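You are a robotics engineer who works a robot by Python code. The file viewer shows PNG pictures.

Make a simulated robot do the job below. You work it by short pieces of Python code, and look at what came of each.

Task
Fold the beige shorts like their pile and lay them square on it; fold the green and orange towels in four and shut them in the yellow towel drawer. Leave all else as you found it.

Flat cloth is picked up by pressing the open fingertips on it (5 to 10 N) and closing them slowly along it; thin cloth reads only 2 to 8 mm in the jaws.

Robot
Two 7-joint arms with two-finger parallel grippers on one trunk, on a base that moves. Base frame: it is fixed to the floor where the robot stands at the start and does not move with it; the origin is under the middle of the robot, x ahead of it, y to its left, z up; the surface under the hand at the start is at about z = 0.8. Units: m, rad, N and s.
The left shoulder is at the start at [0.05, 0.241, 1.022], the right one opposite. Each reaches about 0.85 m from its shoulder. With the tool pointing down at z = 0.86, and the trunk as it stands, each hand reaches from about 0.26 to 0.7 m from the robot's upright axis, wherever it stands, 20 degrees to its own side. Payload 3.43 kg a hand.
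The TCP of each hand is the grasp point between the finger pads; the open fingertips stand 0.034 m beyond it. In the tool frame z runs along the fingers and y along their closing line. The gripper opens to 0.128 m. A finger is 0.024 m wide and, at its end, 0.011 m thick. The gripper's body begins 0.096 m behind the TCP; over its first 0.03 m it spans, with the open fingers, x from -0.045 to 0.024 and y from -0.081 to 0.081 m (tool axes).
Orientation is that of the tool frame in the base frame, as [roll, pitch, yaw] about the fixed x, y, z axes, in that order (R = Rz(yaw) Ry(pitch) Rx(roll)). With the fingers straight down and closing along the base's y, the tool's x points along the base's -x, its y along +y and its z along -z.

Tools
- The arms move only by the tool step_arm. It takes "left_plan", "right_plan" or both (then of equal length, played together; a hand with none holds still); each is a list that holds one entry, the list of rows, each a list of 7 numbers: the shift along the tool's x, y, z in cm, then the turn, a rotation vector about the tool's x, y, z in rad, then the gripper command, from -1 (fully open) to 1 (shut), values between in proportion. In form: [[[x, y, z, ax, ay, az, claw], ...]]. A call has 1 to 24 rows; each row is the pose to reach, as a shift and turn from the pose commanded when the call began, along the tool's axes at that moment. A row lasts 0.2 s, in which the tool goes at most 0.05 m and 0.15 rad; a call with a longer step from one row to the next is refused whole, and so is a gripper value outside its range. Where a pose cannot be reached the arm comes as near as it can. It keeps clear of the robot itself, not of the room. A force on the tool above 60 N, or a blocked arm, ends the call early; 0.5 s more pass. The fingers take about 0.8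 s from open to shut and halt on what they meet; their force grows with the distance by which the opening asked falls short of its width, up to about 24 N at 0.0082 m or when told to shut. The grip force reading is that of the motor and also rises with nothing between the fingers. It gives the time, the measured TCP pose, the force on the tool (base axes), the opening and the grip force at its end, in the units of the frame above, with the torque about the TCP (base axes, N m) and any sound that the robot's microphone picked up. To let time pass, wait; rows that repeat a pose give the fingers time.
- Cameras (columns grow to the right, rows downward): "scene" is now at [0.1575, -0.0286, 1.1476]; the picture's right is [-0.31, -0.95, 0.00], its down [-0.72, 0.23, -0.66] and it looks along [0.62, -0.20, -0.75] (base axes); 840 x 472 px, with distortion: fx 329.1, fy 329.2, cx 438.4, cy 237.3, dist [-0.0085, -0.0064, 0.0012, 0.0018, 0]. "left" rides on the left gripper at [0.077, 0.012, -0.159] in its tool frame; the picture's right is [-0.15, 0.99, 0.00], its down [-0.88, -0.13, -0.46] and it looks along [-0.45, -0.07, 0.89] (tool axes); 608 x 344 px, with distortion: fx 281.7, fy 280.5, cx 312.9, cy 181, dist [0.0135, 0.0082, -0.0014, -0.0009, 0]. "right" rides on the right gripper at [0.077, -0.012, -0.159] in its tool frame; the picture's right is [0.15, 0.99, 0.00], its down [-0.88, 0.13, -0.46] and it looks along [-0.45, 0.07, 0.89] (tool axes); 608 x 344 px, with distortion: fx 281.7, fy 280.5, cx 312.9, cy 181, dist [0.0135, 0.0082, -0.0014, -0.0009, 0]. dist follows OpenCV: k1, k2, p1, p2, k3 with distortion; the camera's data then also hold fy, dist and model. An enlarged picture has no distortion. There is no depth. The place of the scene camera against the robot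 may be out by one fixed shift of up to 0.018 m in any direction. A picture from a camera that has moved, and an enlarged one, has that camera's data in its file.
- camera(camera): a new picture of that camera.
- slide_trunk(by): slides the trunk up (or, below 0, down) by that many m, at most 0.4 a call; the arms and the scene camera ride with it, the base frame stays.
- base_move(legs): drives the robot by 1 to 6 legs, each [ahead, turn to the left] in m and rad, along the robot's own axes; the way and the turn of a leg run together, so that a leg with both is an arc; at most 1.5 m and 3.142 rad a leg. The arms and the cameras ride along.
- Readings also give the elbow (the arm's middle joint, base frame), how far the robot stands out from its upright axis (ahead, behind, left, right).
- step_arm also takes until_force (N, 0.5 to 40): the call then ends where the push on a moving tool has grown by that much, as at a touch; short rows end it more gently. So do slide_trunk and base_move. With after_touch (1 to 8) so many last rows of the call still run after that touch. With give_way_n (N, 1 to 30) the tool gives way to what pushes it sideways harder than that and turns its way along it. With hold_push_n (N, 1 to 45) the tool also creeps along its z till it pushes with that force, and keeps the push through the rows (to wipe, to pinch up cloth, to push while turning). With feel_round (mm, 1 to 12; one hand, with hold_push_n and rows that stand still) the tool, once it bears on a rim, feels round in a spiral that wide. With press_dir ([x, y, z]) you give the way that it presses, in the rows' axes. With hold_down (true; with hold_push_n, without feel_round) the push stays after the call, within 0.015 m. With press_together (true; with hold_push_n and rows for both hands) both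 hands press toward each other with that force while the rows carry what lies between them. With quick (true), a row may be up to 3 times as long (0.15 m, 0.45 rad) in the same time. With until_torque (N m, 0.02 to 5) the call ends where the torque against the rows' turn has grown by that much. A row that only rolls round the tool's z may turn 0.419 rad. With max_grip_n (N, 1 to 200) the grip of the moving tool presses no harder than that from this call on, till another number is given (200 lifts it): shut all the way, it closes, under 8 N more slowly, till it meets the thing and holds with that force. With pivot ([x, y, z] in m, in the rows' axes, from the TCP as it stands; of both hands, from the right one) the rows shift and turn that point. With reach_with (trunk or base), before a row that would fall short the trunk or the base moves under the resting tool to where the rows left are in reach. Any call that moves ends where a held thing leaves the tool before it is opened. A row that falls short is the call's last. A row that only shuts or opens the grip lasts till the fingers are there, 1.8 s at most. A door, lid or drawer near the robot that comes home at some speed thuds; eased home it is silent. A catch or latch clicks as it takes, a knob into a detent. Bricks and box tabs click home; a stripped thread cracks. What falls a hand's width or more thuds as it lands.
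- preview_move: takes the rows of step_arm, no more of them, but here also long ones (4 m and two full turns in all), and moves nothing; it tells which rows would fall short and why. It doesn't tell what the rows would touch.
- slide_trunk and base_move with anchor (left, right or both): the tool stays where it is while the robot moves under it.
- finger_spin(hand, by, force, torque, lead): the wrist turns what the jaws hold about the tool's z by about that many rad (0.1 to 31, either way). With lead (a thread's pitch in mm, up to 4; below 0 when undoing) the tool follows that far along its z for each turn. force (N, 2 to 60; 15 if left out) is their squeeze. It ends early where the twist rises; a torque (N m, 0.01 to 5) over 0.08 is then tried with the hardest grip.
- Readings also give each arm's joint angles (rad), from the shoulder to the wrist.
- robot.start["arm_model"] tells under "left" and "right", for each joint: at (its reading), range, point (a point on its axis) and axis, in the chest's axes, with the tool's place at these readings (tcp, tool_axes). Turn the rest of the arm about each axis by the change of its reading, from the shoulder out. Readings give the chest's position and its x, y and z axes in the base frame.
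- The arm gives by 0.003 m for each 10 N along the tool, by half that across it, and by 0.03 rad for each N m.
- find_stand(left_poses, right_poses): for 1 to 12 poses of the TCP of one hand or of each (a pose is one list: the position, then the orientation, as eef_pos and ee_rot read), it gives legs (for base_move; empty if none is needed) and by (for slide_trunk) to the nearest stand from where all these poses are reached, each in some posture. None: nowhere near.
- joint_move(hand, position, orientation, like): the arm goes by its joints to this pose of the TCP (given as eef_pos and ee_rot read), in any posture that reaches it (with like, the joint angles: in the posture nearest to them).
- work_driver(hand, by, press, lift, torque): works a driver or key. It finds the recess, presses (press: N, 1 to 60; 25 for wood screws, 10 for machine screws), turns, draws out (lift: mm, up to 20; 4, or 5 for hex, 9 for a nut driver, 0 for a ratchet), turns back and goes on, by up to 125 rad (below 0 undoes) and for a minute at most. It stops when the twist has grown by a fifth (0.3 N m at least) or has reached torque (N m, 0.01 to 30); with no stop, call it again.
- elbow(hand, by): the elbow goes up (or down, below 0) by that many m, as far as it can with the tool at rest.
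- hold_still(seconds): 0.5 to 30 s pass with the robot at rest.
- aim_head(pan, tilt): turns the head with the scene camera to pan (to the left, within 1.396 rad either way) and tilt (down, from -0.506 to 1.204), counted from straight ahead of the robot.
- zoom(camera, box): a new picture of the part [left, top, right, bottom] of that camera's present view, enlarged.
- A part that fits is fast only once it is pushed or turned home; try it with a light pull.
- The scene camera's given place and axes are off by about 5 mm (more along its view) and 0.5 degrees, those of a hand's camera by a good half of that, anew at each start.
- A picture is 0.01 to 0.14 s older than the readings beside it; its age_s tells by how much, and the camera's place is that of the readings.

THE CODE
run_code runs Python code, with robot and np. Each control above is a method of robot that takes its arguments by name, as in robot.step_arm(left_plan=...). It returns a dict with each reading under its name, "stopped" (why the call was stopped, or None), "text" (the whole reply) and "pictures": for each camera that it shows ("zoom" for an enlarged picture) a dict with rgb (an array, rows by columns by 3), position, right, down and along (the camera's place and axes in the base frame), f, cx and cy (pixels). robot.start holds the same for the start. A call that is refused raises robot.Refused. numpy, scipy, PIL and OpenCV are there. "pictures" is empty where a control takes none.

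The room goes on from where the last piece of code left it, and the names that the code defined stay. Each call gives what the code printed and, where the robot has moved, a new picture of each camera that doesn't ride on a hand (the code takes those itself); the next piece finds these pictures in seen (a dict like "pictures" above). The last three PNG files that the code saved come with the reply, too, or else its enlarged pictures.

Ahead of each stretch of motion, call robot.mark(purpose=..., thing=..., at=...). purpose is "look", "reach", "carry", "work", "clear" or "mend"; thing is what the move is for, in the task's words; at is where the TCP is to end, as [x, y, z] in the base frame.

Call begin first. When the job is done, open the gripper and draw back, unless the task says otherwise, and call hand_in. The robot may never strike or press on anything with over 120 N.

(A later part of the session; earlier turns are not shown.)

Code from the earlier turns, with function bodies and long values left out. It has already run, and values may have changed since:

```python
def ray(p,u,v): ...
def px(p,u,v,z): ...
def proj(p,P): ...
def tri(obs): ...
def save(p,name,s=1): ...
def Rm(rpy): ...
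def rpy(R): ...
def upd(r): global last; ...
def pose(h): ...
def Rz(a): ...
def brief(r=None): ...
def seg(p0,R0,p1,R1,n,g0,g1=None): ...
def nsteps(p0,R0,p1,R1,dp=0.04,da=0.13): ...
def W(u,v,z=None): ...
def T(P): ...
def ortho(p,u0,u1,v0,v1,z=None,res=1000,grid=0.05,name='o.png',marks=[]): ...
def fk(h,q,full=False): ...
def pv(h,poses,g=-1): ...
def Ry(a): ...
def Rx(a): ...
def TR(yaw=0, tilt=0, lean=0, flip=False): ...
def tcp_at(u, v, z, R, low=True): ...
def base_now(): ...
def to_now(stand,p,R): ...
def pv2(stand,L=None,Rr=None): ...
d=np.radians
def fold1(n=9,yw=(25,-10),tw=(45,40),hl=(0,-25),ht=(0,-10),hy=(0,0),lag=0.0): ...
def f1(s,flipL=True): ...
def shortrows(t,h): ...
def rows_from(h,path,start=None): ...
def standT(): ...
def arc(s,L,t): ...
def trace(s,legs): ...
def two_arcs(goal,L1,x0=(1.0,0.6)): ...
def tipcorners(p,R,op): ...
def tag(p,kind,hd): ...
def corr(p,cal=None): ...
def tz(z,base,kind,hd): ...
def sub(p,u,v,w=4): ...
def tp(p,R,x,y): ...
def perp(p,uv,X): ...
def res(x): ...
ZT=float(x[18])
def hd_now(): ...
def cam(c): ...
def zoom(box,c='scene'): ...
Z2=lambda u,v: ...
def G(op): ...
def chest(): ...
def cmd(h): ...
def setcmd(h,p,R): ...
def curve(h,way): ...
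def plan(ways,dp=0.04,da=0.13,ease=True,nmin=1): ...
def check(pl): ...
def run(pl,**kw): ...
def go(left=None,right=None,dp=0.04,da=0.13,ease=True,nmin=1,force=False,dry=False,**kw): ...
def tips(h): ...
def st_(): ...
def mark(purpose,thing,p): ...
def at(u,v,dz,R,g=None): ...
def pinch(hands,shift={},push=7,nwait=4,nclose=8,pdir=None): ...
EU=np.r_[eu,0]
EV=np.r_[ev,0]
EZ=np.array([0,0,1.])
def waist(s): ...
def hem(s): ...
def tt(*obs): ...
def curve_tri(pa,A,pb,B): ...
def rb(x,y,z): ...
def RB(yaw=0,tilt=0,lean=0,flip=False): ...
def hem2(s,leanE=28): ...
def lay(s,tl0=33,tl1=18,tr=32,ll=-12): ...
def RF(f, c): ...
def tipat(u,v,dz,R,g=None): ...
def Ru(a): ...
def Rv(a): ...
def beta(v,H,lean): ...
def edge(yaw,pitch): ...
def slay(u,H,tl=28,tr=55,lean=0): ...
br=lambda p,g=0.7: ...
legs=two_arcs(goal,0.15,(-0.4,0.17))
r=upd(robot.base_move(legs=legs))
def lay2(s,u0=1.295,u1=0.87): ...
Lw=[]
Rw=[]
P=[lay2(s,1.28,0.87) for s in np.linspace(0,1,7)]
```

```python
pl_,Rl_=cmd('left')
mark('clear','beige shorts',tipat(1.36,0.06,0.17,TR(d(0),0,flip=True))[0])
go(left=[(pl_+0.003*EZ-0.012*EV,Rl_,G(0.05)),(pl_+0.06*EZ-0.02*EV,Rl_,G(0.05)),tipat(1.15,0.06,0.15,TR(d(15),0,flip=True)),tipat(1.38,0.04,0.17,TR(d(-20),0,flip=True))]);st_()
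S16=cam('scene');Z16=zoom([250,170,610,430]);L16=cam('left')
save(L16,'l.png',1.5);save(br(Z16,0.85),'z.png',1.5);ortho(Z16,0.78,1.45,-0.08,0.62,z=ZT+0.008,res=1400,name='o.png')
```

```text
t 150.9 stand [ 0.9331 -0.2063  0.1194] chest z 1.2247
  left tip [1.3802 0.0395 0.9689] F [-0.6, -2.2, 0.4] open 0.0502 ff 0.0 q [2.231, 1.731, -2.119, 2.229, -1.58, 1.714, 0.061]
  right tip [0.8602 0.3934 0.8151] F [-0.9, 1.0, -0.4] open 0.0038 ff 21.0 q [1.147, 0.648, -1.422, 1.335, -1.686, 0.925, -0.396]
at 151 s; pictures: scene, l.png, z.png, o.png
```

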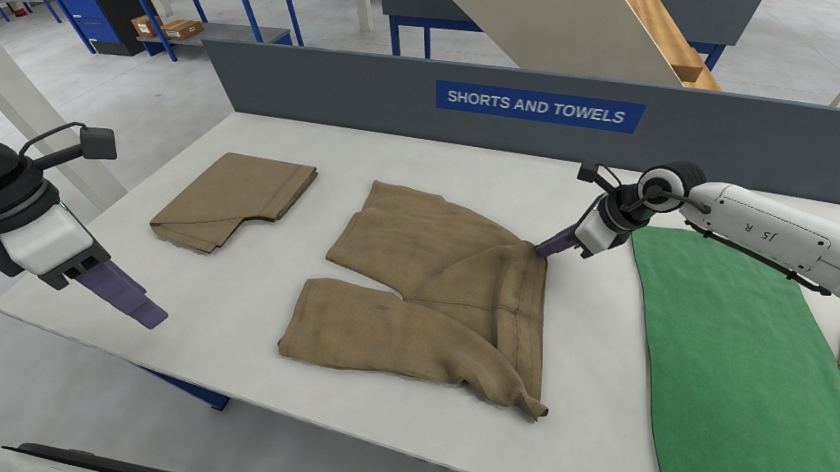

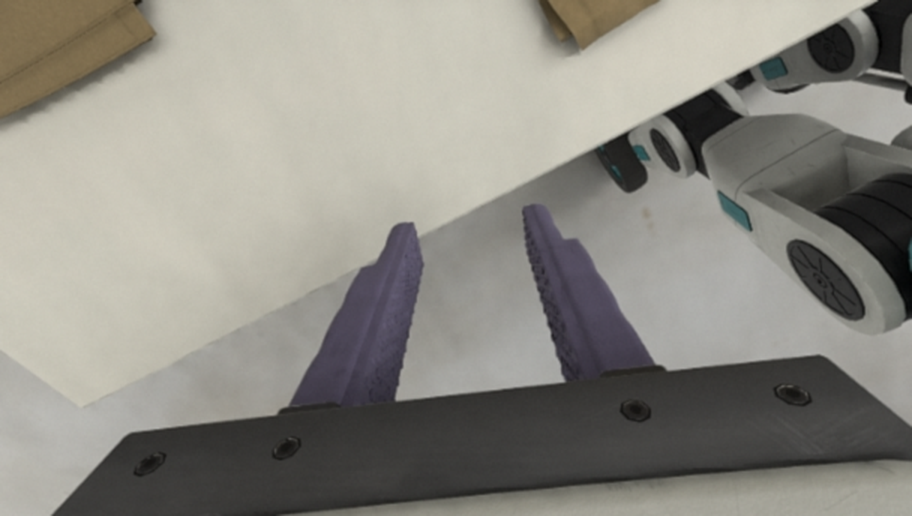

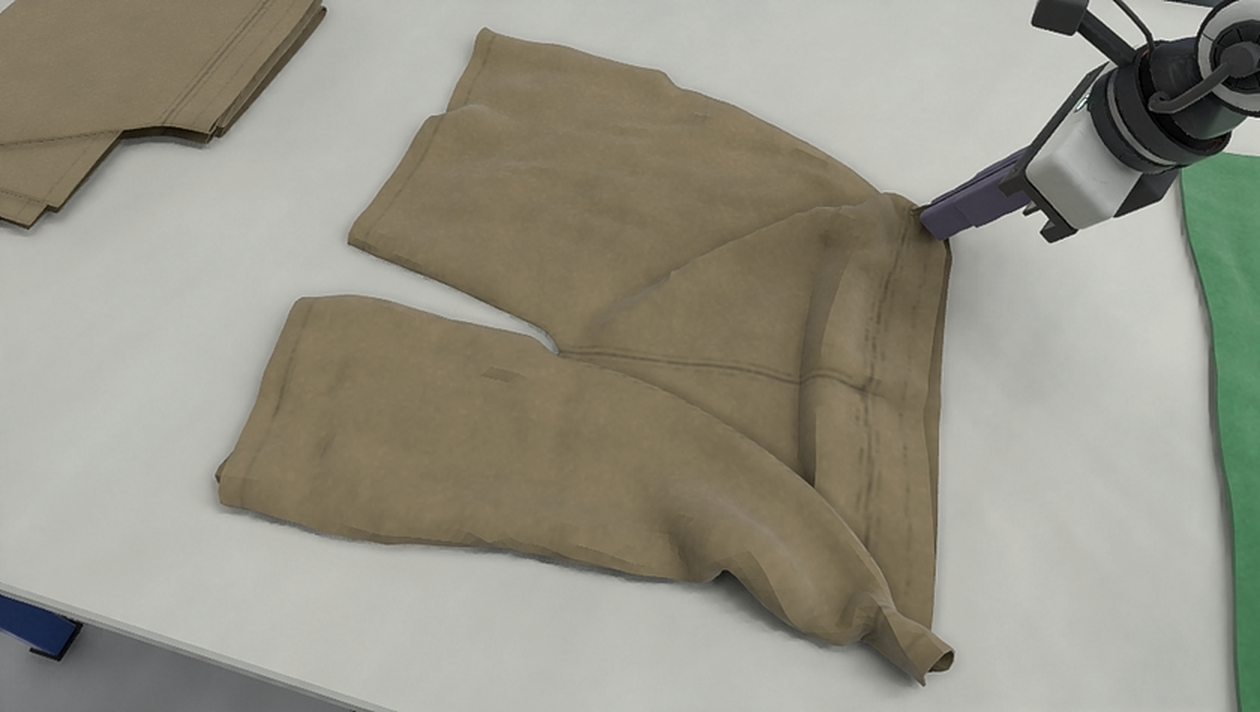

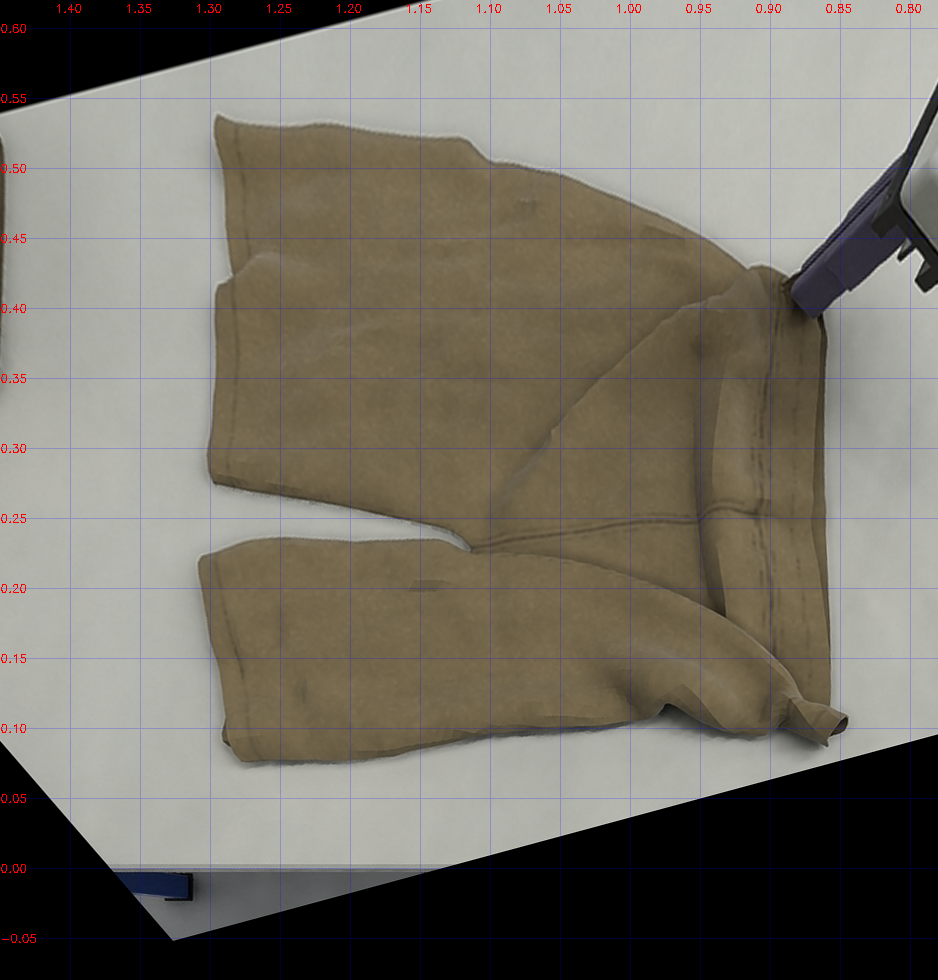

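```python
RH=TR(d(-88),0,d(-12),flip=True)
print(T(W(0,0,0)+RH[:,2])) 
RH=Ru(d(10))@TR(d(-88),0,flip=True)
g=G(0.036)
mark('mend','beige shorts',tipat(1.283,0.212,0.012,RH)[0])
go(left=[tipat(1.33,0.15,0.10,TR(d(-60),0,flip=True),g),tipat(1.285,0.212,0.045,RH,g)]);st_()
L17=cam('left');save(L17,'l.png',1.5);ortho(L17,1.15,1.45,0.05,0.35,z=ZT+0.01,res=3000,grid=0.025,name='o.png')
```

```text
[-0.0073 -0.2078 -0.9781]
t 153.7 stand [ 0.933  -0.2062  0.1194] chest z 1.2246
  left tip [1.2838 0.2122 0.8439] F [0.0, -1.3, 0.2] open 0.0353 ff 0.2 q [1.693, 0.784, -2.131, 1.511, -1.347, 1.257, -1.016]
  right tip [0.8601 0.3934 0.8151] F [-1.2, 1.2, 0.0] open 0.0038 ff 20.1 q [1.147, 0.648, -1.422, 1.332, -1.681, 0.929, -0.408]
at 154 s; pictures: scene, l.png, o.png
```

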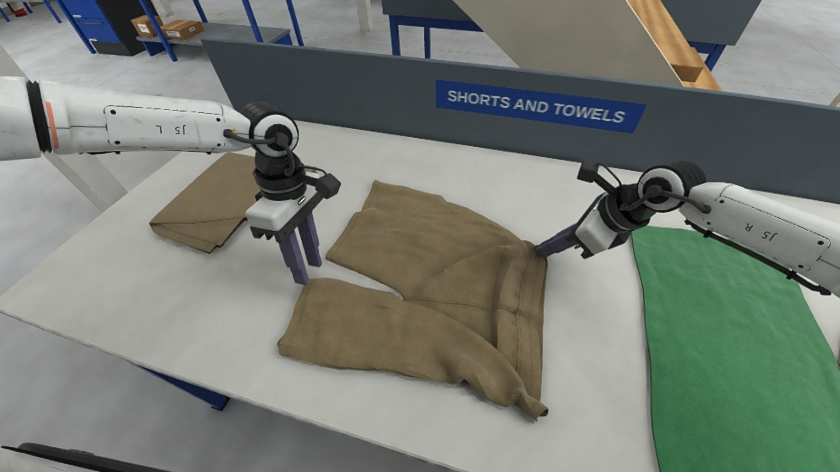

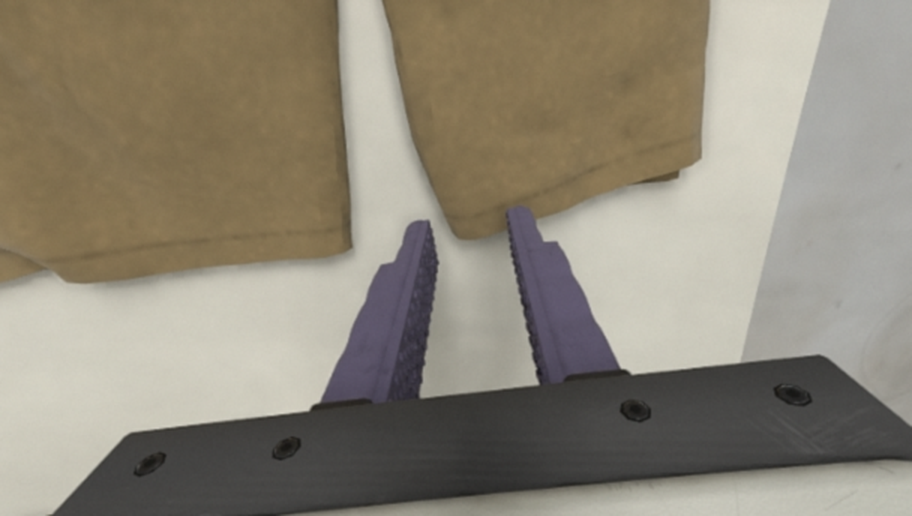

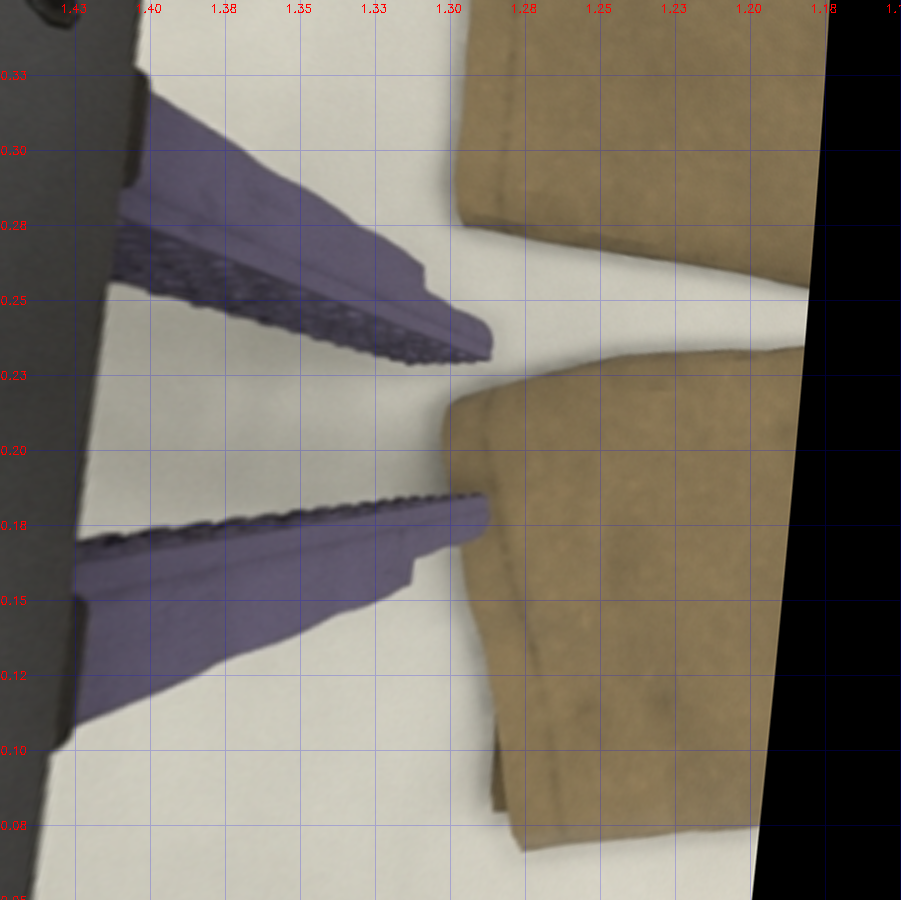

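```python
save(br(zoom([265,262,425,385]),0.7),'a.png',1.6);save(br(zoom([385,285,565,430]),0.7),'b.png',1.6);save(br(zoom([240,0,500,180],'left'),0.8),'c.png',1.5)
```

```text
at 154 s; pictures: a.png, b.png, c.png
```

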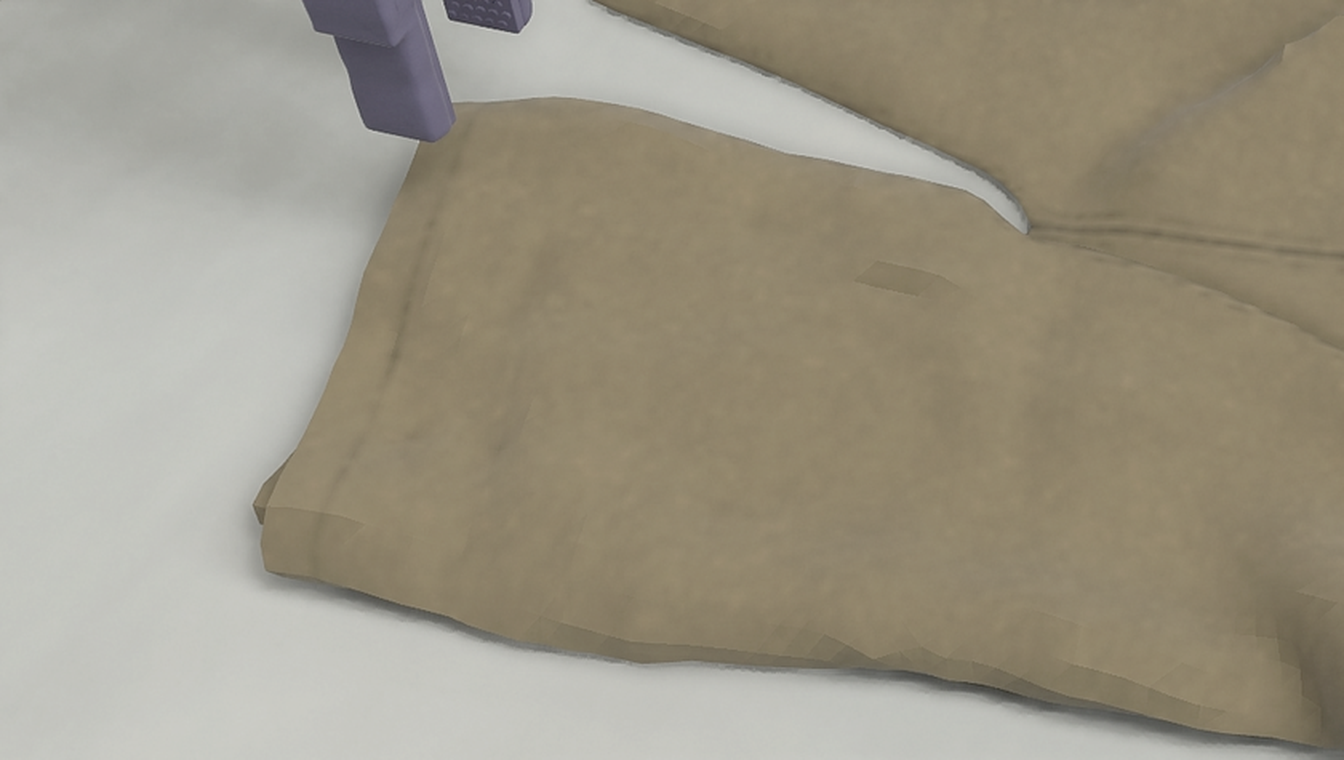

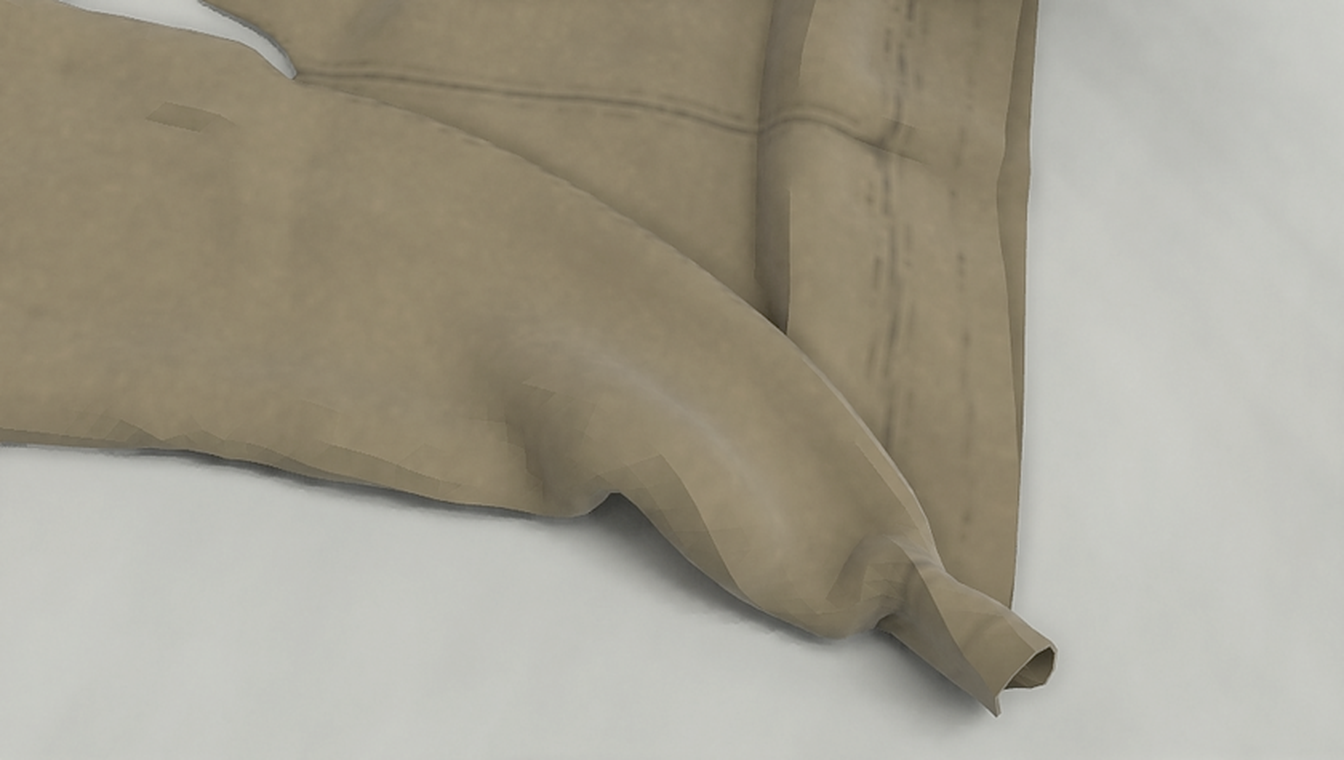

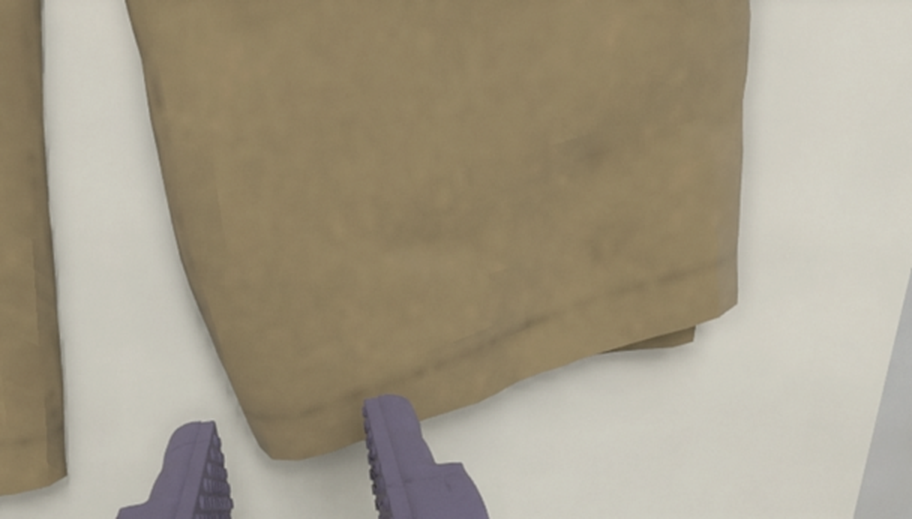

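```python
RH=Ru(d(5))@TR(d(-84),0,flip=True)
go(left=[tipat(1.281,0.204,0.013,RH,g)],dp=0.015)
pinch(['left'],{'left':-0.01*EV},push=5,nwait=4,nclose=5);st_()
go(left=[tipat(1.285,0.185,0.055,RH,1)],dp=0.018);st_()
save(cam('left'),'l.png',1.5);save(br(zoom([250,230,450,400]),0.8),'z.png',1.3)
```

```text
t 158.3 stand [ 0.9331 -0.2063  0.1194] chest z 1.2247
  left tip [1.2799 0.1943 0.8027] F [1.3, -1.2, 6.5] open 0.004 ff 24.4 q [1.639, 0.852, -2.171, 1.651, -1.506, 1.089, -0.831]
  right tip [0.8599 0.3931 0.8152] F [-1.1, 1.1, 0.0] open 0.0038 ff 20.7 q [1.147, 0.648, -1.422, 1.332, -1.681, 0.929, -0.408]
t 159.3 stand [ 0.933  -0.2062  0.1194] chest z 1.2246
  left tip [1.2838 0.1832 0.8521] F [0.3, -2.2, -0.2] open 0.004 ff 24.2 q [1.749, 0.937, -2.145, 1.761, -1.485, 1.197, -0.819]
  right tip [0.8598 0.3934 0.815 ] F [-0.9, 1.1, 0.2] open 0.0038 ff 20.8 q [1.147, 0.648, -1.422, 1.332, -1.681, 0.929, -0.408]
at 160 s; pictures: scene, l.png, z.png
```

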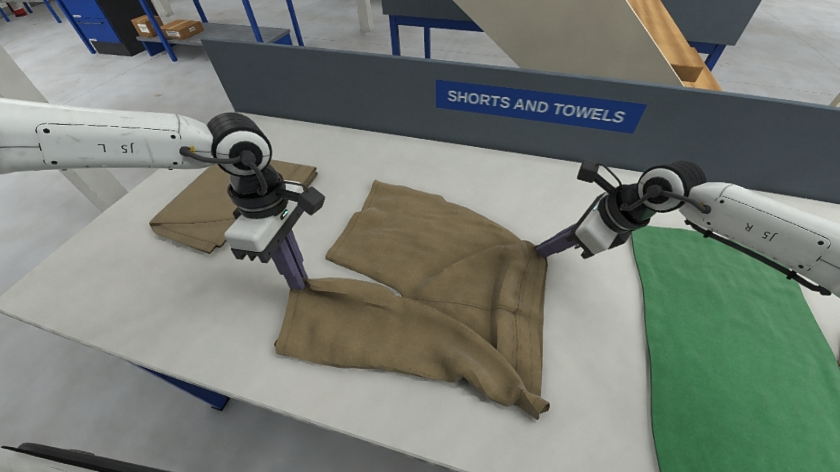

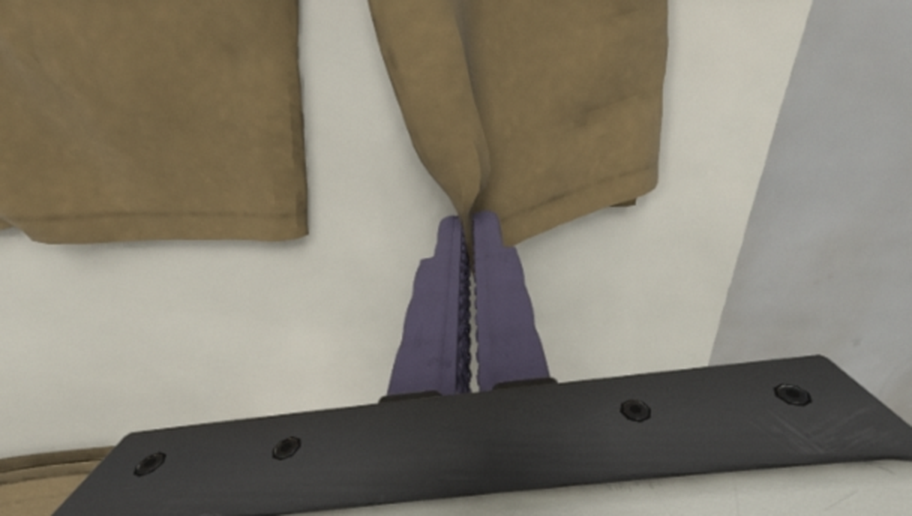

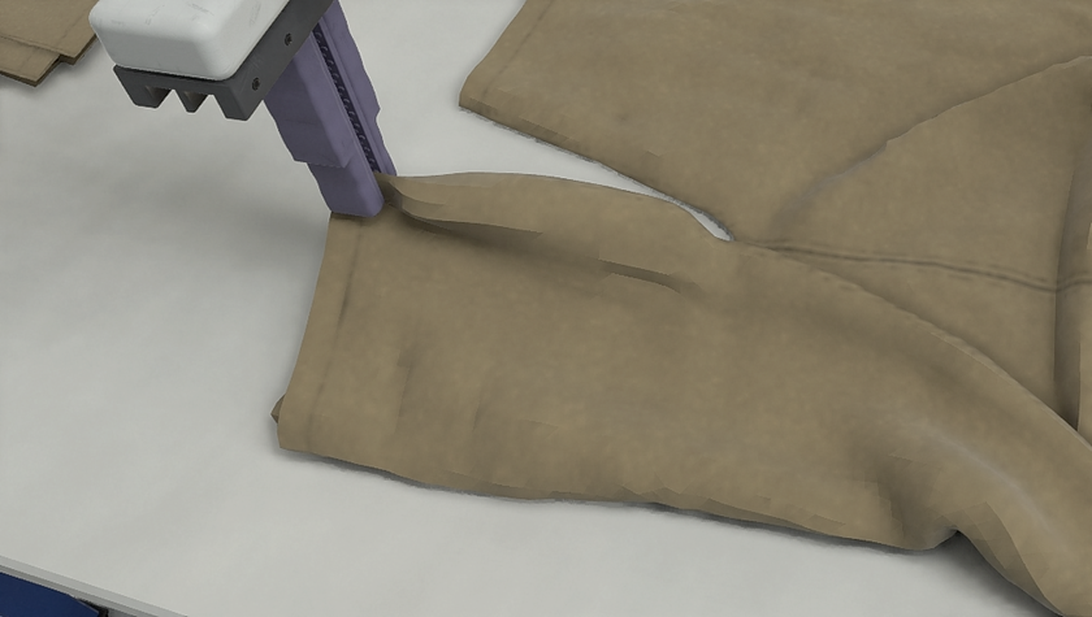

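```python
def Rh(l): return Ru(d(l))@TR(d(-84),0,flip=True)
Lw=[tipat(1.29,0.14,0.105,Rh(5),1),tipat(1.295,0.07,0.12,Rh(0),1),tipat(1.30,-0.005,0.08,Rh(-8),1),tipat(1.31,-0.048,0.0,Rh(-15),1)]
mark('mend','beige shorts',Lw[-1][0])
go(left=Lw,dp=0.02);st_()
save(cam('left'),'l.png',1.5);Z18=zoom([200,170,610,472]);save(br(Z18,0.85),'z.png',1.5)
```

```text
PREVIEW left hand would fall short: row 10, 11, 12, 13, 14, 15, 16, 17 (row 10: joint 4 at its end (1 is at the shoulder); short by 0.005 m and 0.017 rad; the last pose is in reach with the trunk moved by -0.35 m; with reach_with the robot looks for a place from which the rows are in reach)
Traceback (most recent call last):
  File "code64", line 5, in <module>
    go(left=Lw,dp=0.02);st_()
    ~~^^^^^^^^^^^^^^^^^
  File "code21", line 57, in go
    if not force: raise RuntimeError('not in reach')
                  ^^^^^^^^^^^^^^^^^^^^^^^^^^^^^^^^^^
RuntimeError: not in reach
at 160 s; pictures: scene
```

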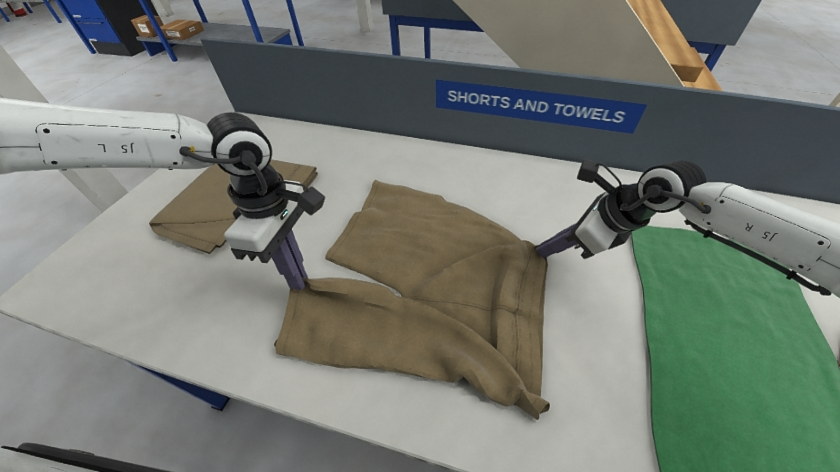

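```python
def Rh(l,t): return Ru(d(l))@TR(d(-84),d(t),flip=True)
Lw=[tipat(1.29,0.14,0.105,Rh(5,8),1),tipat(1.295,0.07,0.12,Rh(3,18),1),tipat(1.30,-0.005,0.08,Rh(-3,30),1),tipat(1.31,-0.048,0.0,Rh(-12,35),1)]
go(left=Lw,dp=0.02);st_()
save(cam('left'),'l.png',1.5);Z18=zoom([200,170,610,472]);save(br(Z18,0.85),'z.png',1.5)
```

```text
t 163.3 stand [ 0.933  -0.2062  0.1194] chest z 1.2233
  left tip [ 1.3199 -0.0484  0.7896] F [0.9, -4.5, 0.7] open 0.0038 ff 23.9 q [1.915, 2.197, -2.475, 1.986, -1.297, 1.061, -2.014]
  right tip [0.8602 0.3931 0.815 ] F [-1.5, 2.1, 0.3] open 0.0038 ff 21.8 q [1.148, 0.648, -1.421, 1.335, -1.679, 0.93, -0.408]
at 164 s; pictures: scene, l.png, z.png
```

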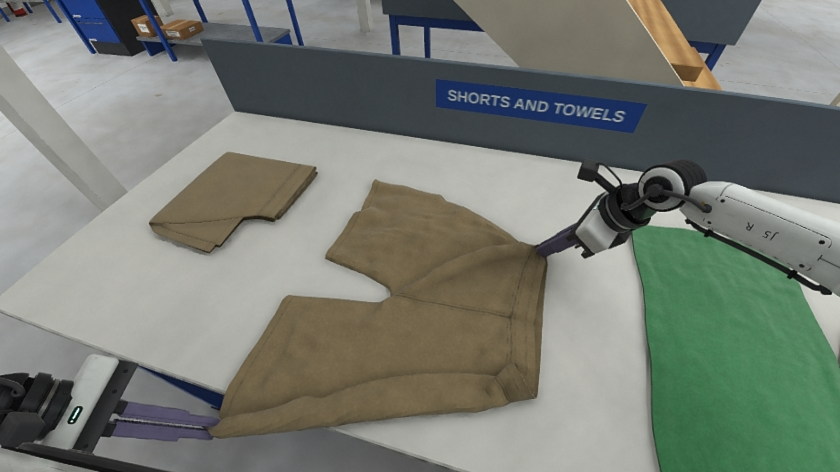

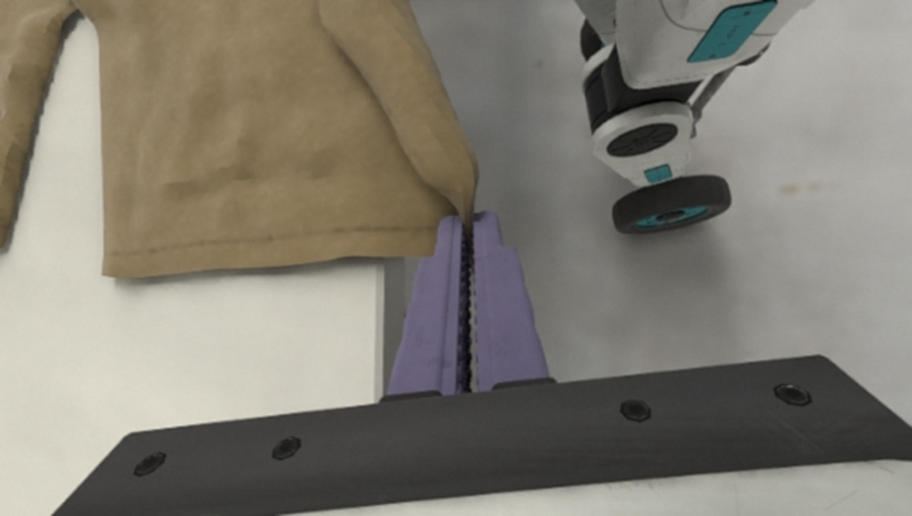

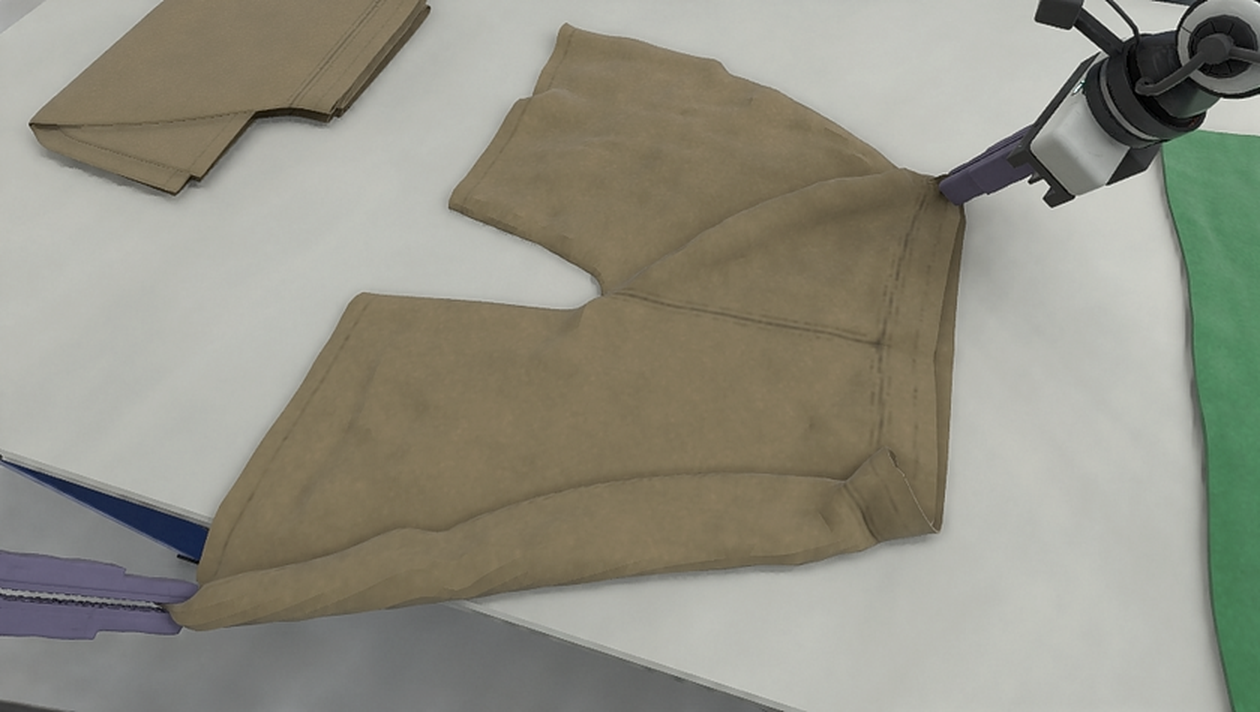

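```python
ortho(Z18,0.78,1.45,-0.1,0.62,z=ZT+0.01,res=1400,name='o.png')
pl_,Rl_=cmd('left')
RK=TR(d(-14),d(-22),flip=True)
Lw=[(pl_-0.02*EV,Rl_,G(0.06)),(pl_-0.03*EV+0.07*EZ+0.02*EU,Rl_,G(0.06)),tipat(1.22,0.09,0.09,TR(d(-45),0,flip=True),-1),at(0.995,0.15,0.03,RK,-1)]
rk=[at(0.995,0.14,0.009,RK,-1),at(1.005,0.08,0.009,RK,-1),at(1.02,0.0,0.012,RK,-1)]
go(left=Lw+rk,dry=True)
```

```text
31 rows: every row is in reach
at 166 s; pictures: scene, o.png
```

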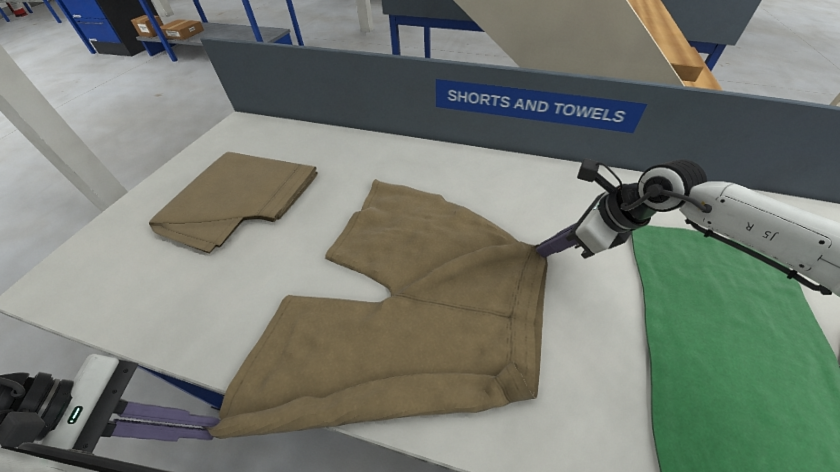

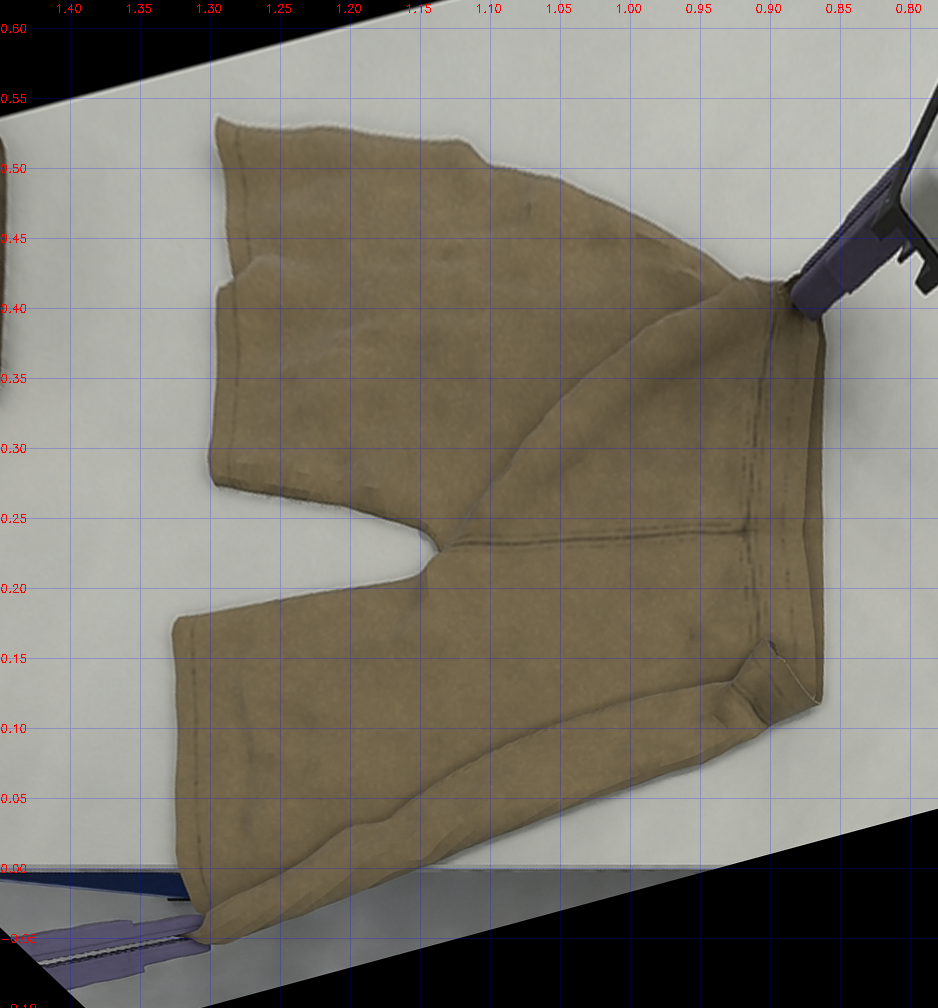

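```python
RK=TR(d(19),d(-20),flip=True)
Lw=[(pl_-0.02*EV,Rl_,G(0.06)),(pl_-0.03*EV+0.07*EZ+0.02*EU,Rl_,G(0.06)),tipat(1.19,0.11,0.10,TR(d(-30),0,flip=True),-1),at(1.005,0.17,0.04,RK,-1)]
rk=[at(1.0,0.158,0.0075,RK,-1),at(0.978,0.09,0.0075,RK,-1),at(0.955,0.02,0.011,RK,-1),at(0.947,-0.005,0.03,RK,-1)]
go(left=Lw+rk,dry=True)
mark('clear','beige shorts',Lw[1][0]);go(left=Lw[:2],dp=0.025)
mark('mend','beige shorts',rk[-1][0]);go(left=Lw[2:]);go(left=rk,dp=0.014);st_()
save(cam('left'),'l.png',1.5)
```

```text
31 rows: every row is in reach
t 175.9 stand [ 0.933  -0.2062  0.1194] chest z 1.2238
  left tip [ 0.9474 -0.0067  0.8266] F [-1.3, -1.0, -0.6] open 0.128 ff 0.2 q [1.487, 0.185, -1.984, 2.037, -1.513, 1.066, 1.991]
  right tip [0.8601 0.3932 0.8148] F [-1.2, 0.8, 0.0] open 0.0038 ff 20.4 q [1.157, 0.648, -1.44, 1.333, -1.67, 0.922, -0.407]
at 176 s; pictures: scene, l.png
```

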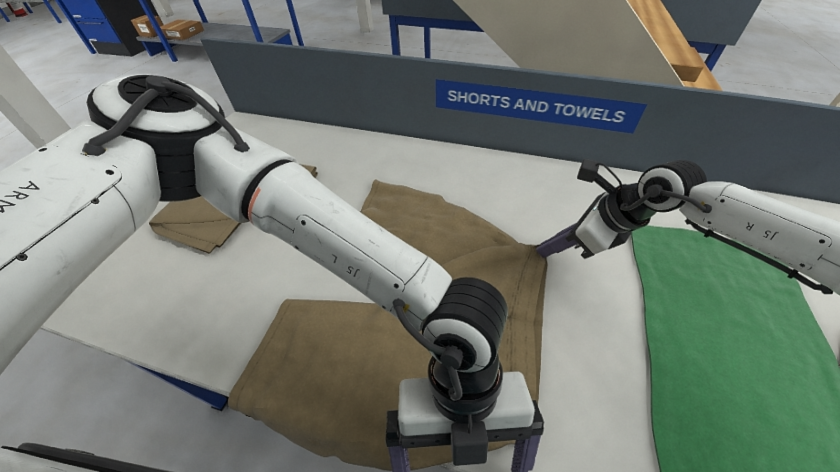

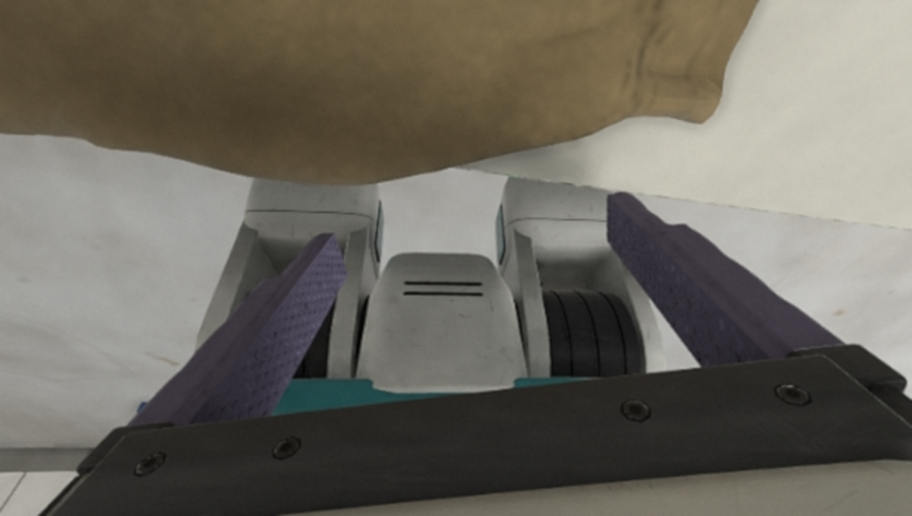

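```python
mark('reach','beige shorts',at(1.275,0.505,0.04,TR(d(5),d(35),flip=True))[0])
go(left=[at(1.02,0.02,0.10,TR(d(15),d(-15),flip=True),-1),at(1.38,0.22,0.2,TR(d(5),d(5),flip=True),G(0.06))]);st_()
Z19=zoom([180,160,610,472]);L19=cam('left');save(br(Z19,0.85),'z.png',1.5);ortho(Z19,0.78,1.45,-0.1,0.62,z=ZT+0.005,res=1400,name='o.png');ortho(L19,0.78,1.45,-0.1,0.62,z=ZT+0.005,res=1400,name='o2.png')
```

```text
t 179.4 stand [ 0.933  -0.2062  0.1194] chest z 1.225
  left tip [1.3803 0.219  0.9965] F [-1.4, -2.7, 0.1] open 0.0599 ff 0.1 q [1.918, 1.161, -1.89, 1.667, -1.473, 1.485, 0.456]
  right tip [0.8602 0.3932 0.8148] F [-0.5, 1.2, -0.1] open 0.0038 ff 20.9 q [1.155, 0.648, -1.44, 1.332, -1.67, 0.918, -0.408]
at 179 s; pictures: scene, z.png, o.png, o2.png
```

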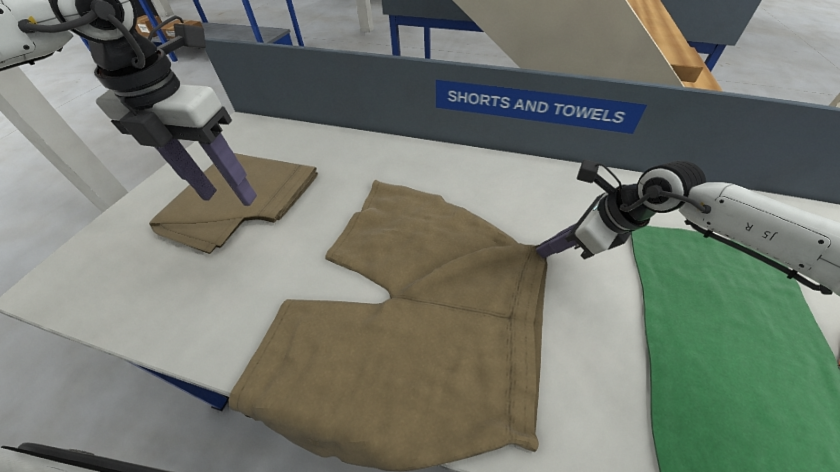

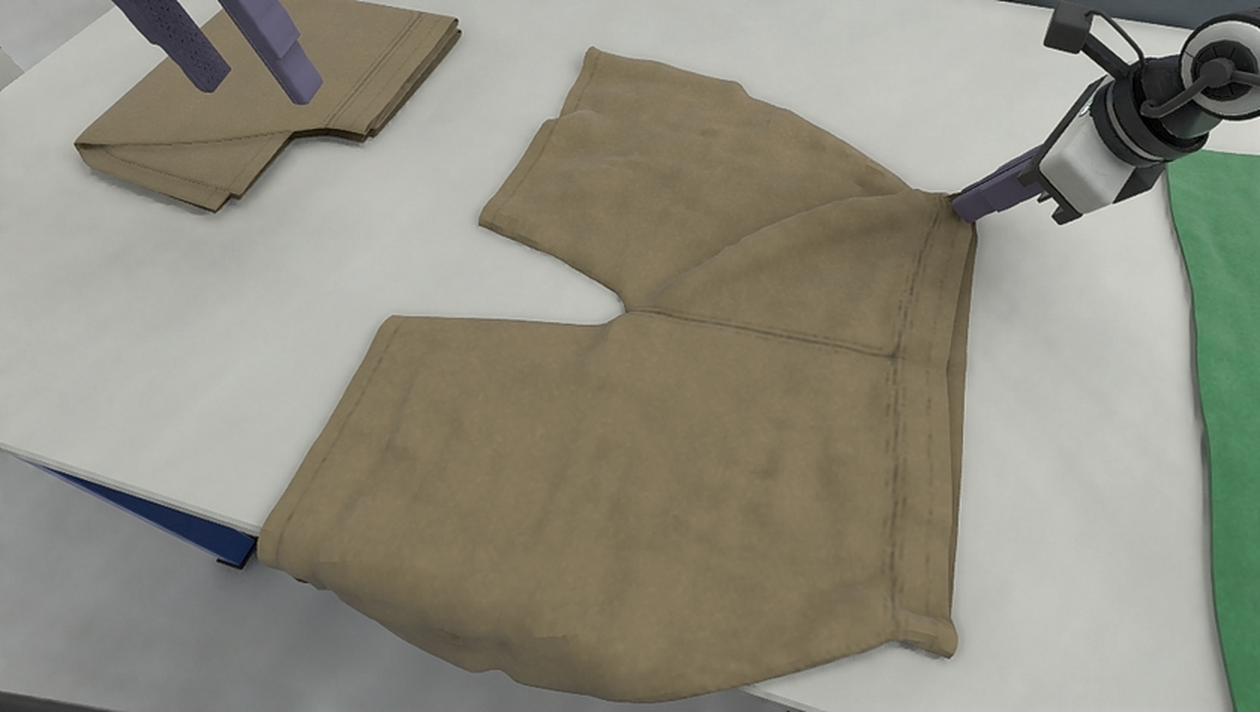

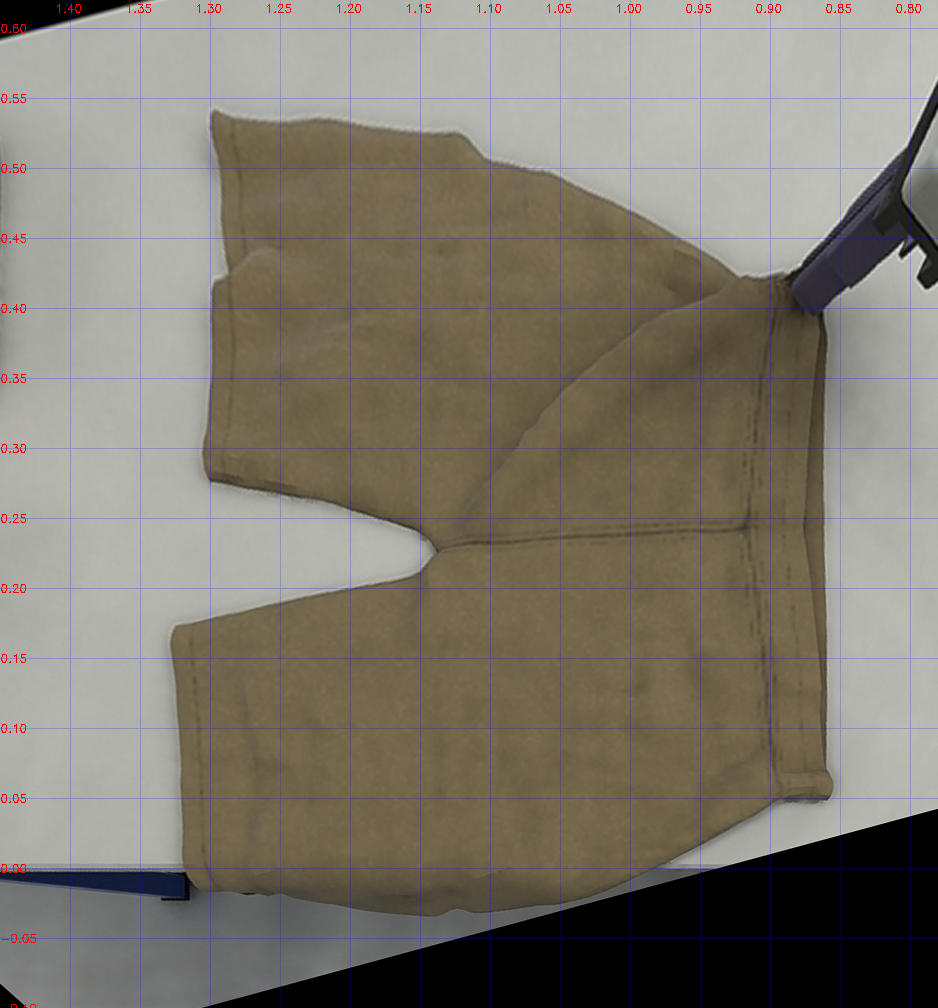

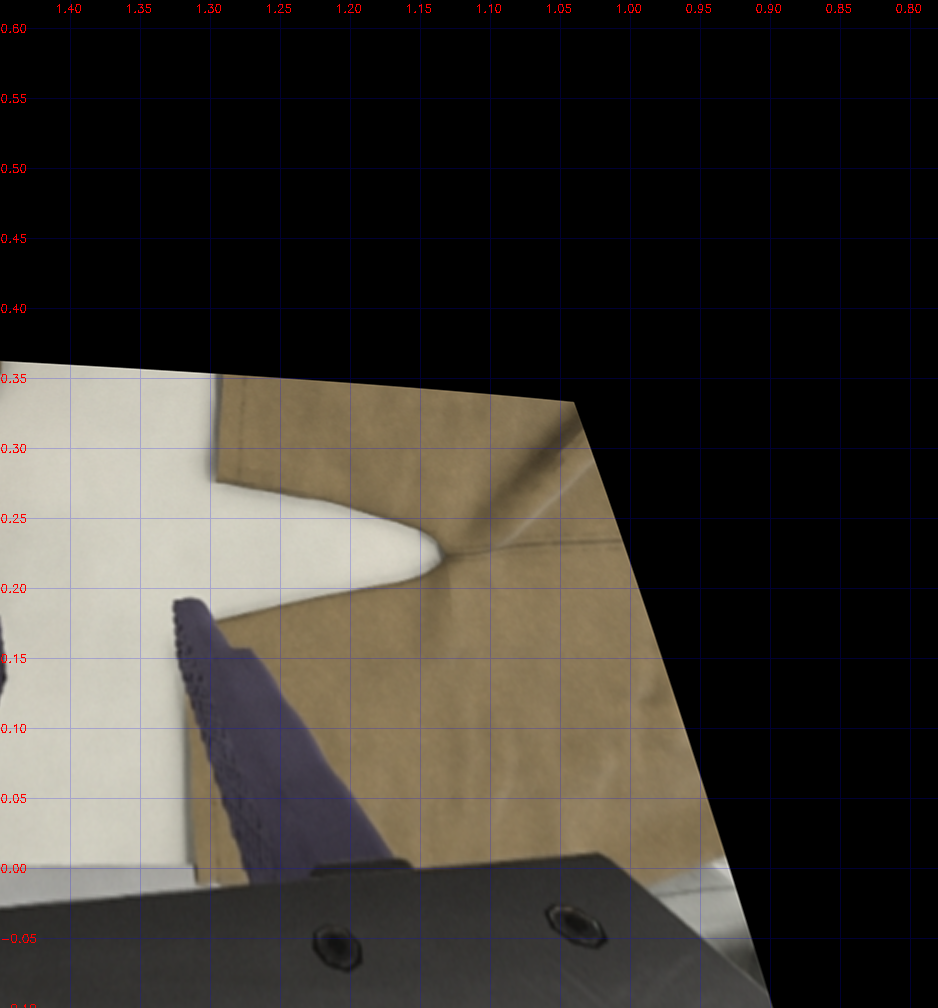

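```python
RT=TR(d(8),d(36),flip=True);g=G(0.036)
go(left=[at(1.30,0.44,0.10,TR(d(8),d(28),flip=True),g),at(1.273,0.508,0.035,RT,g)]);st_()
L20=cam('left');save(L20,'l.png',1.5);ortho(L20,1.2,1.38,0.42,0.6,z=ZT+0.006,res=4000,grid=0.02,name='o.png')
```

```text
t 181.9 stand [ 0.933  -0.2062  0.1194] chest z 1.2239
  left tip [1.2728 0.5065 0.8314] F [-0.2, -1.9, 0.5] open 0.036 ff 0.0 q [1.4, 0.408, -1.888, 0.826, -1.84, 0.646, 0.702]
  right tip [0.8602 0.3933 0.8149] F [-0.7, 1.2, 0.1] open 0.0038 ff 20.3 q [1.157, 0.648, -1.44, 1.333, -1.67, 0.922, -0.408]
at 182 s; pictures: scene, l.png, o.png
```

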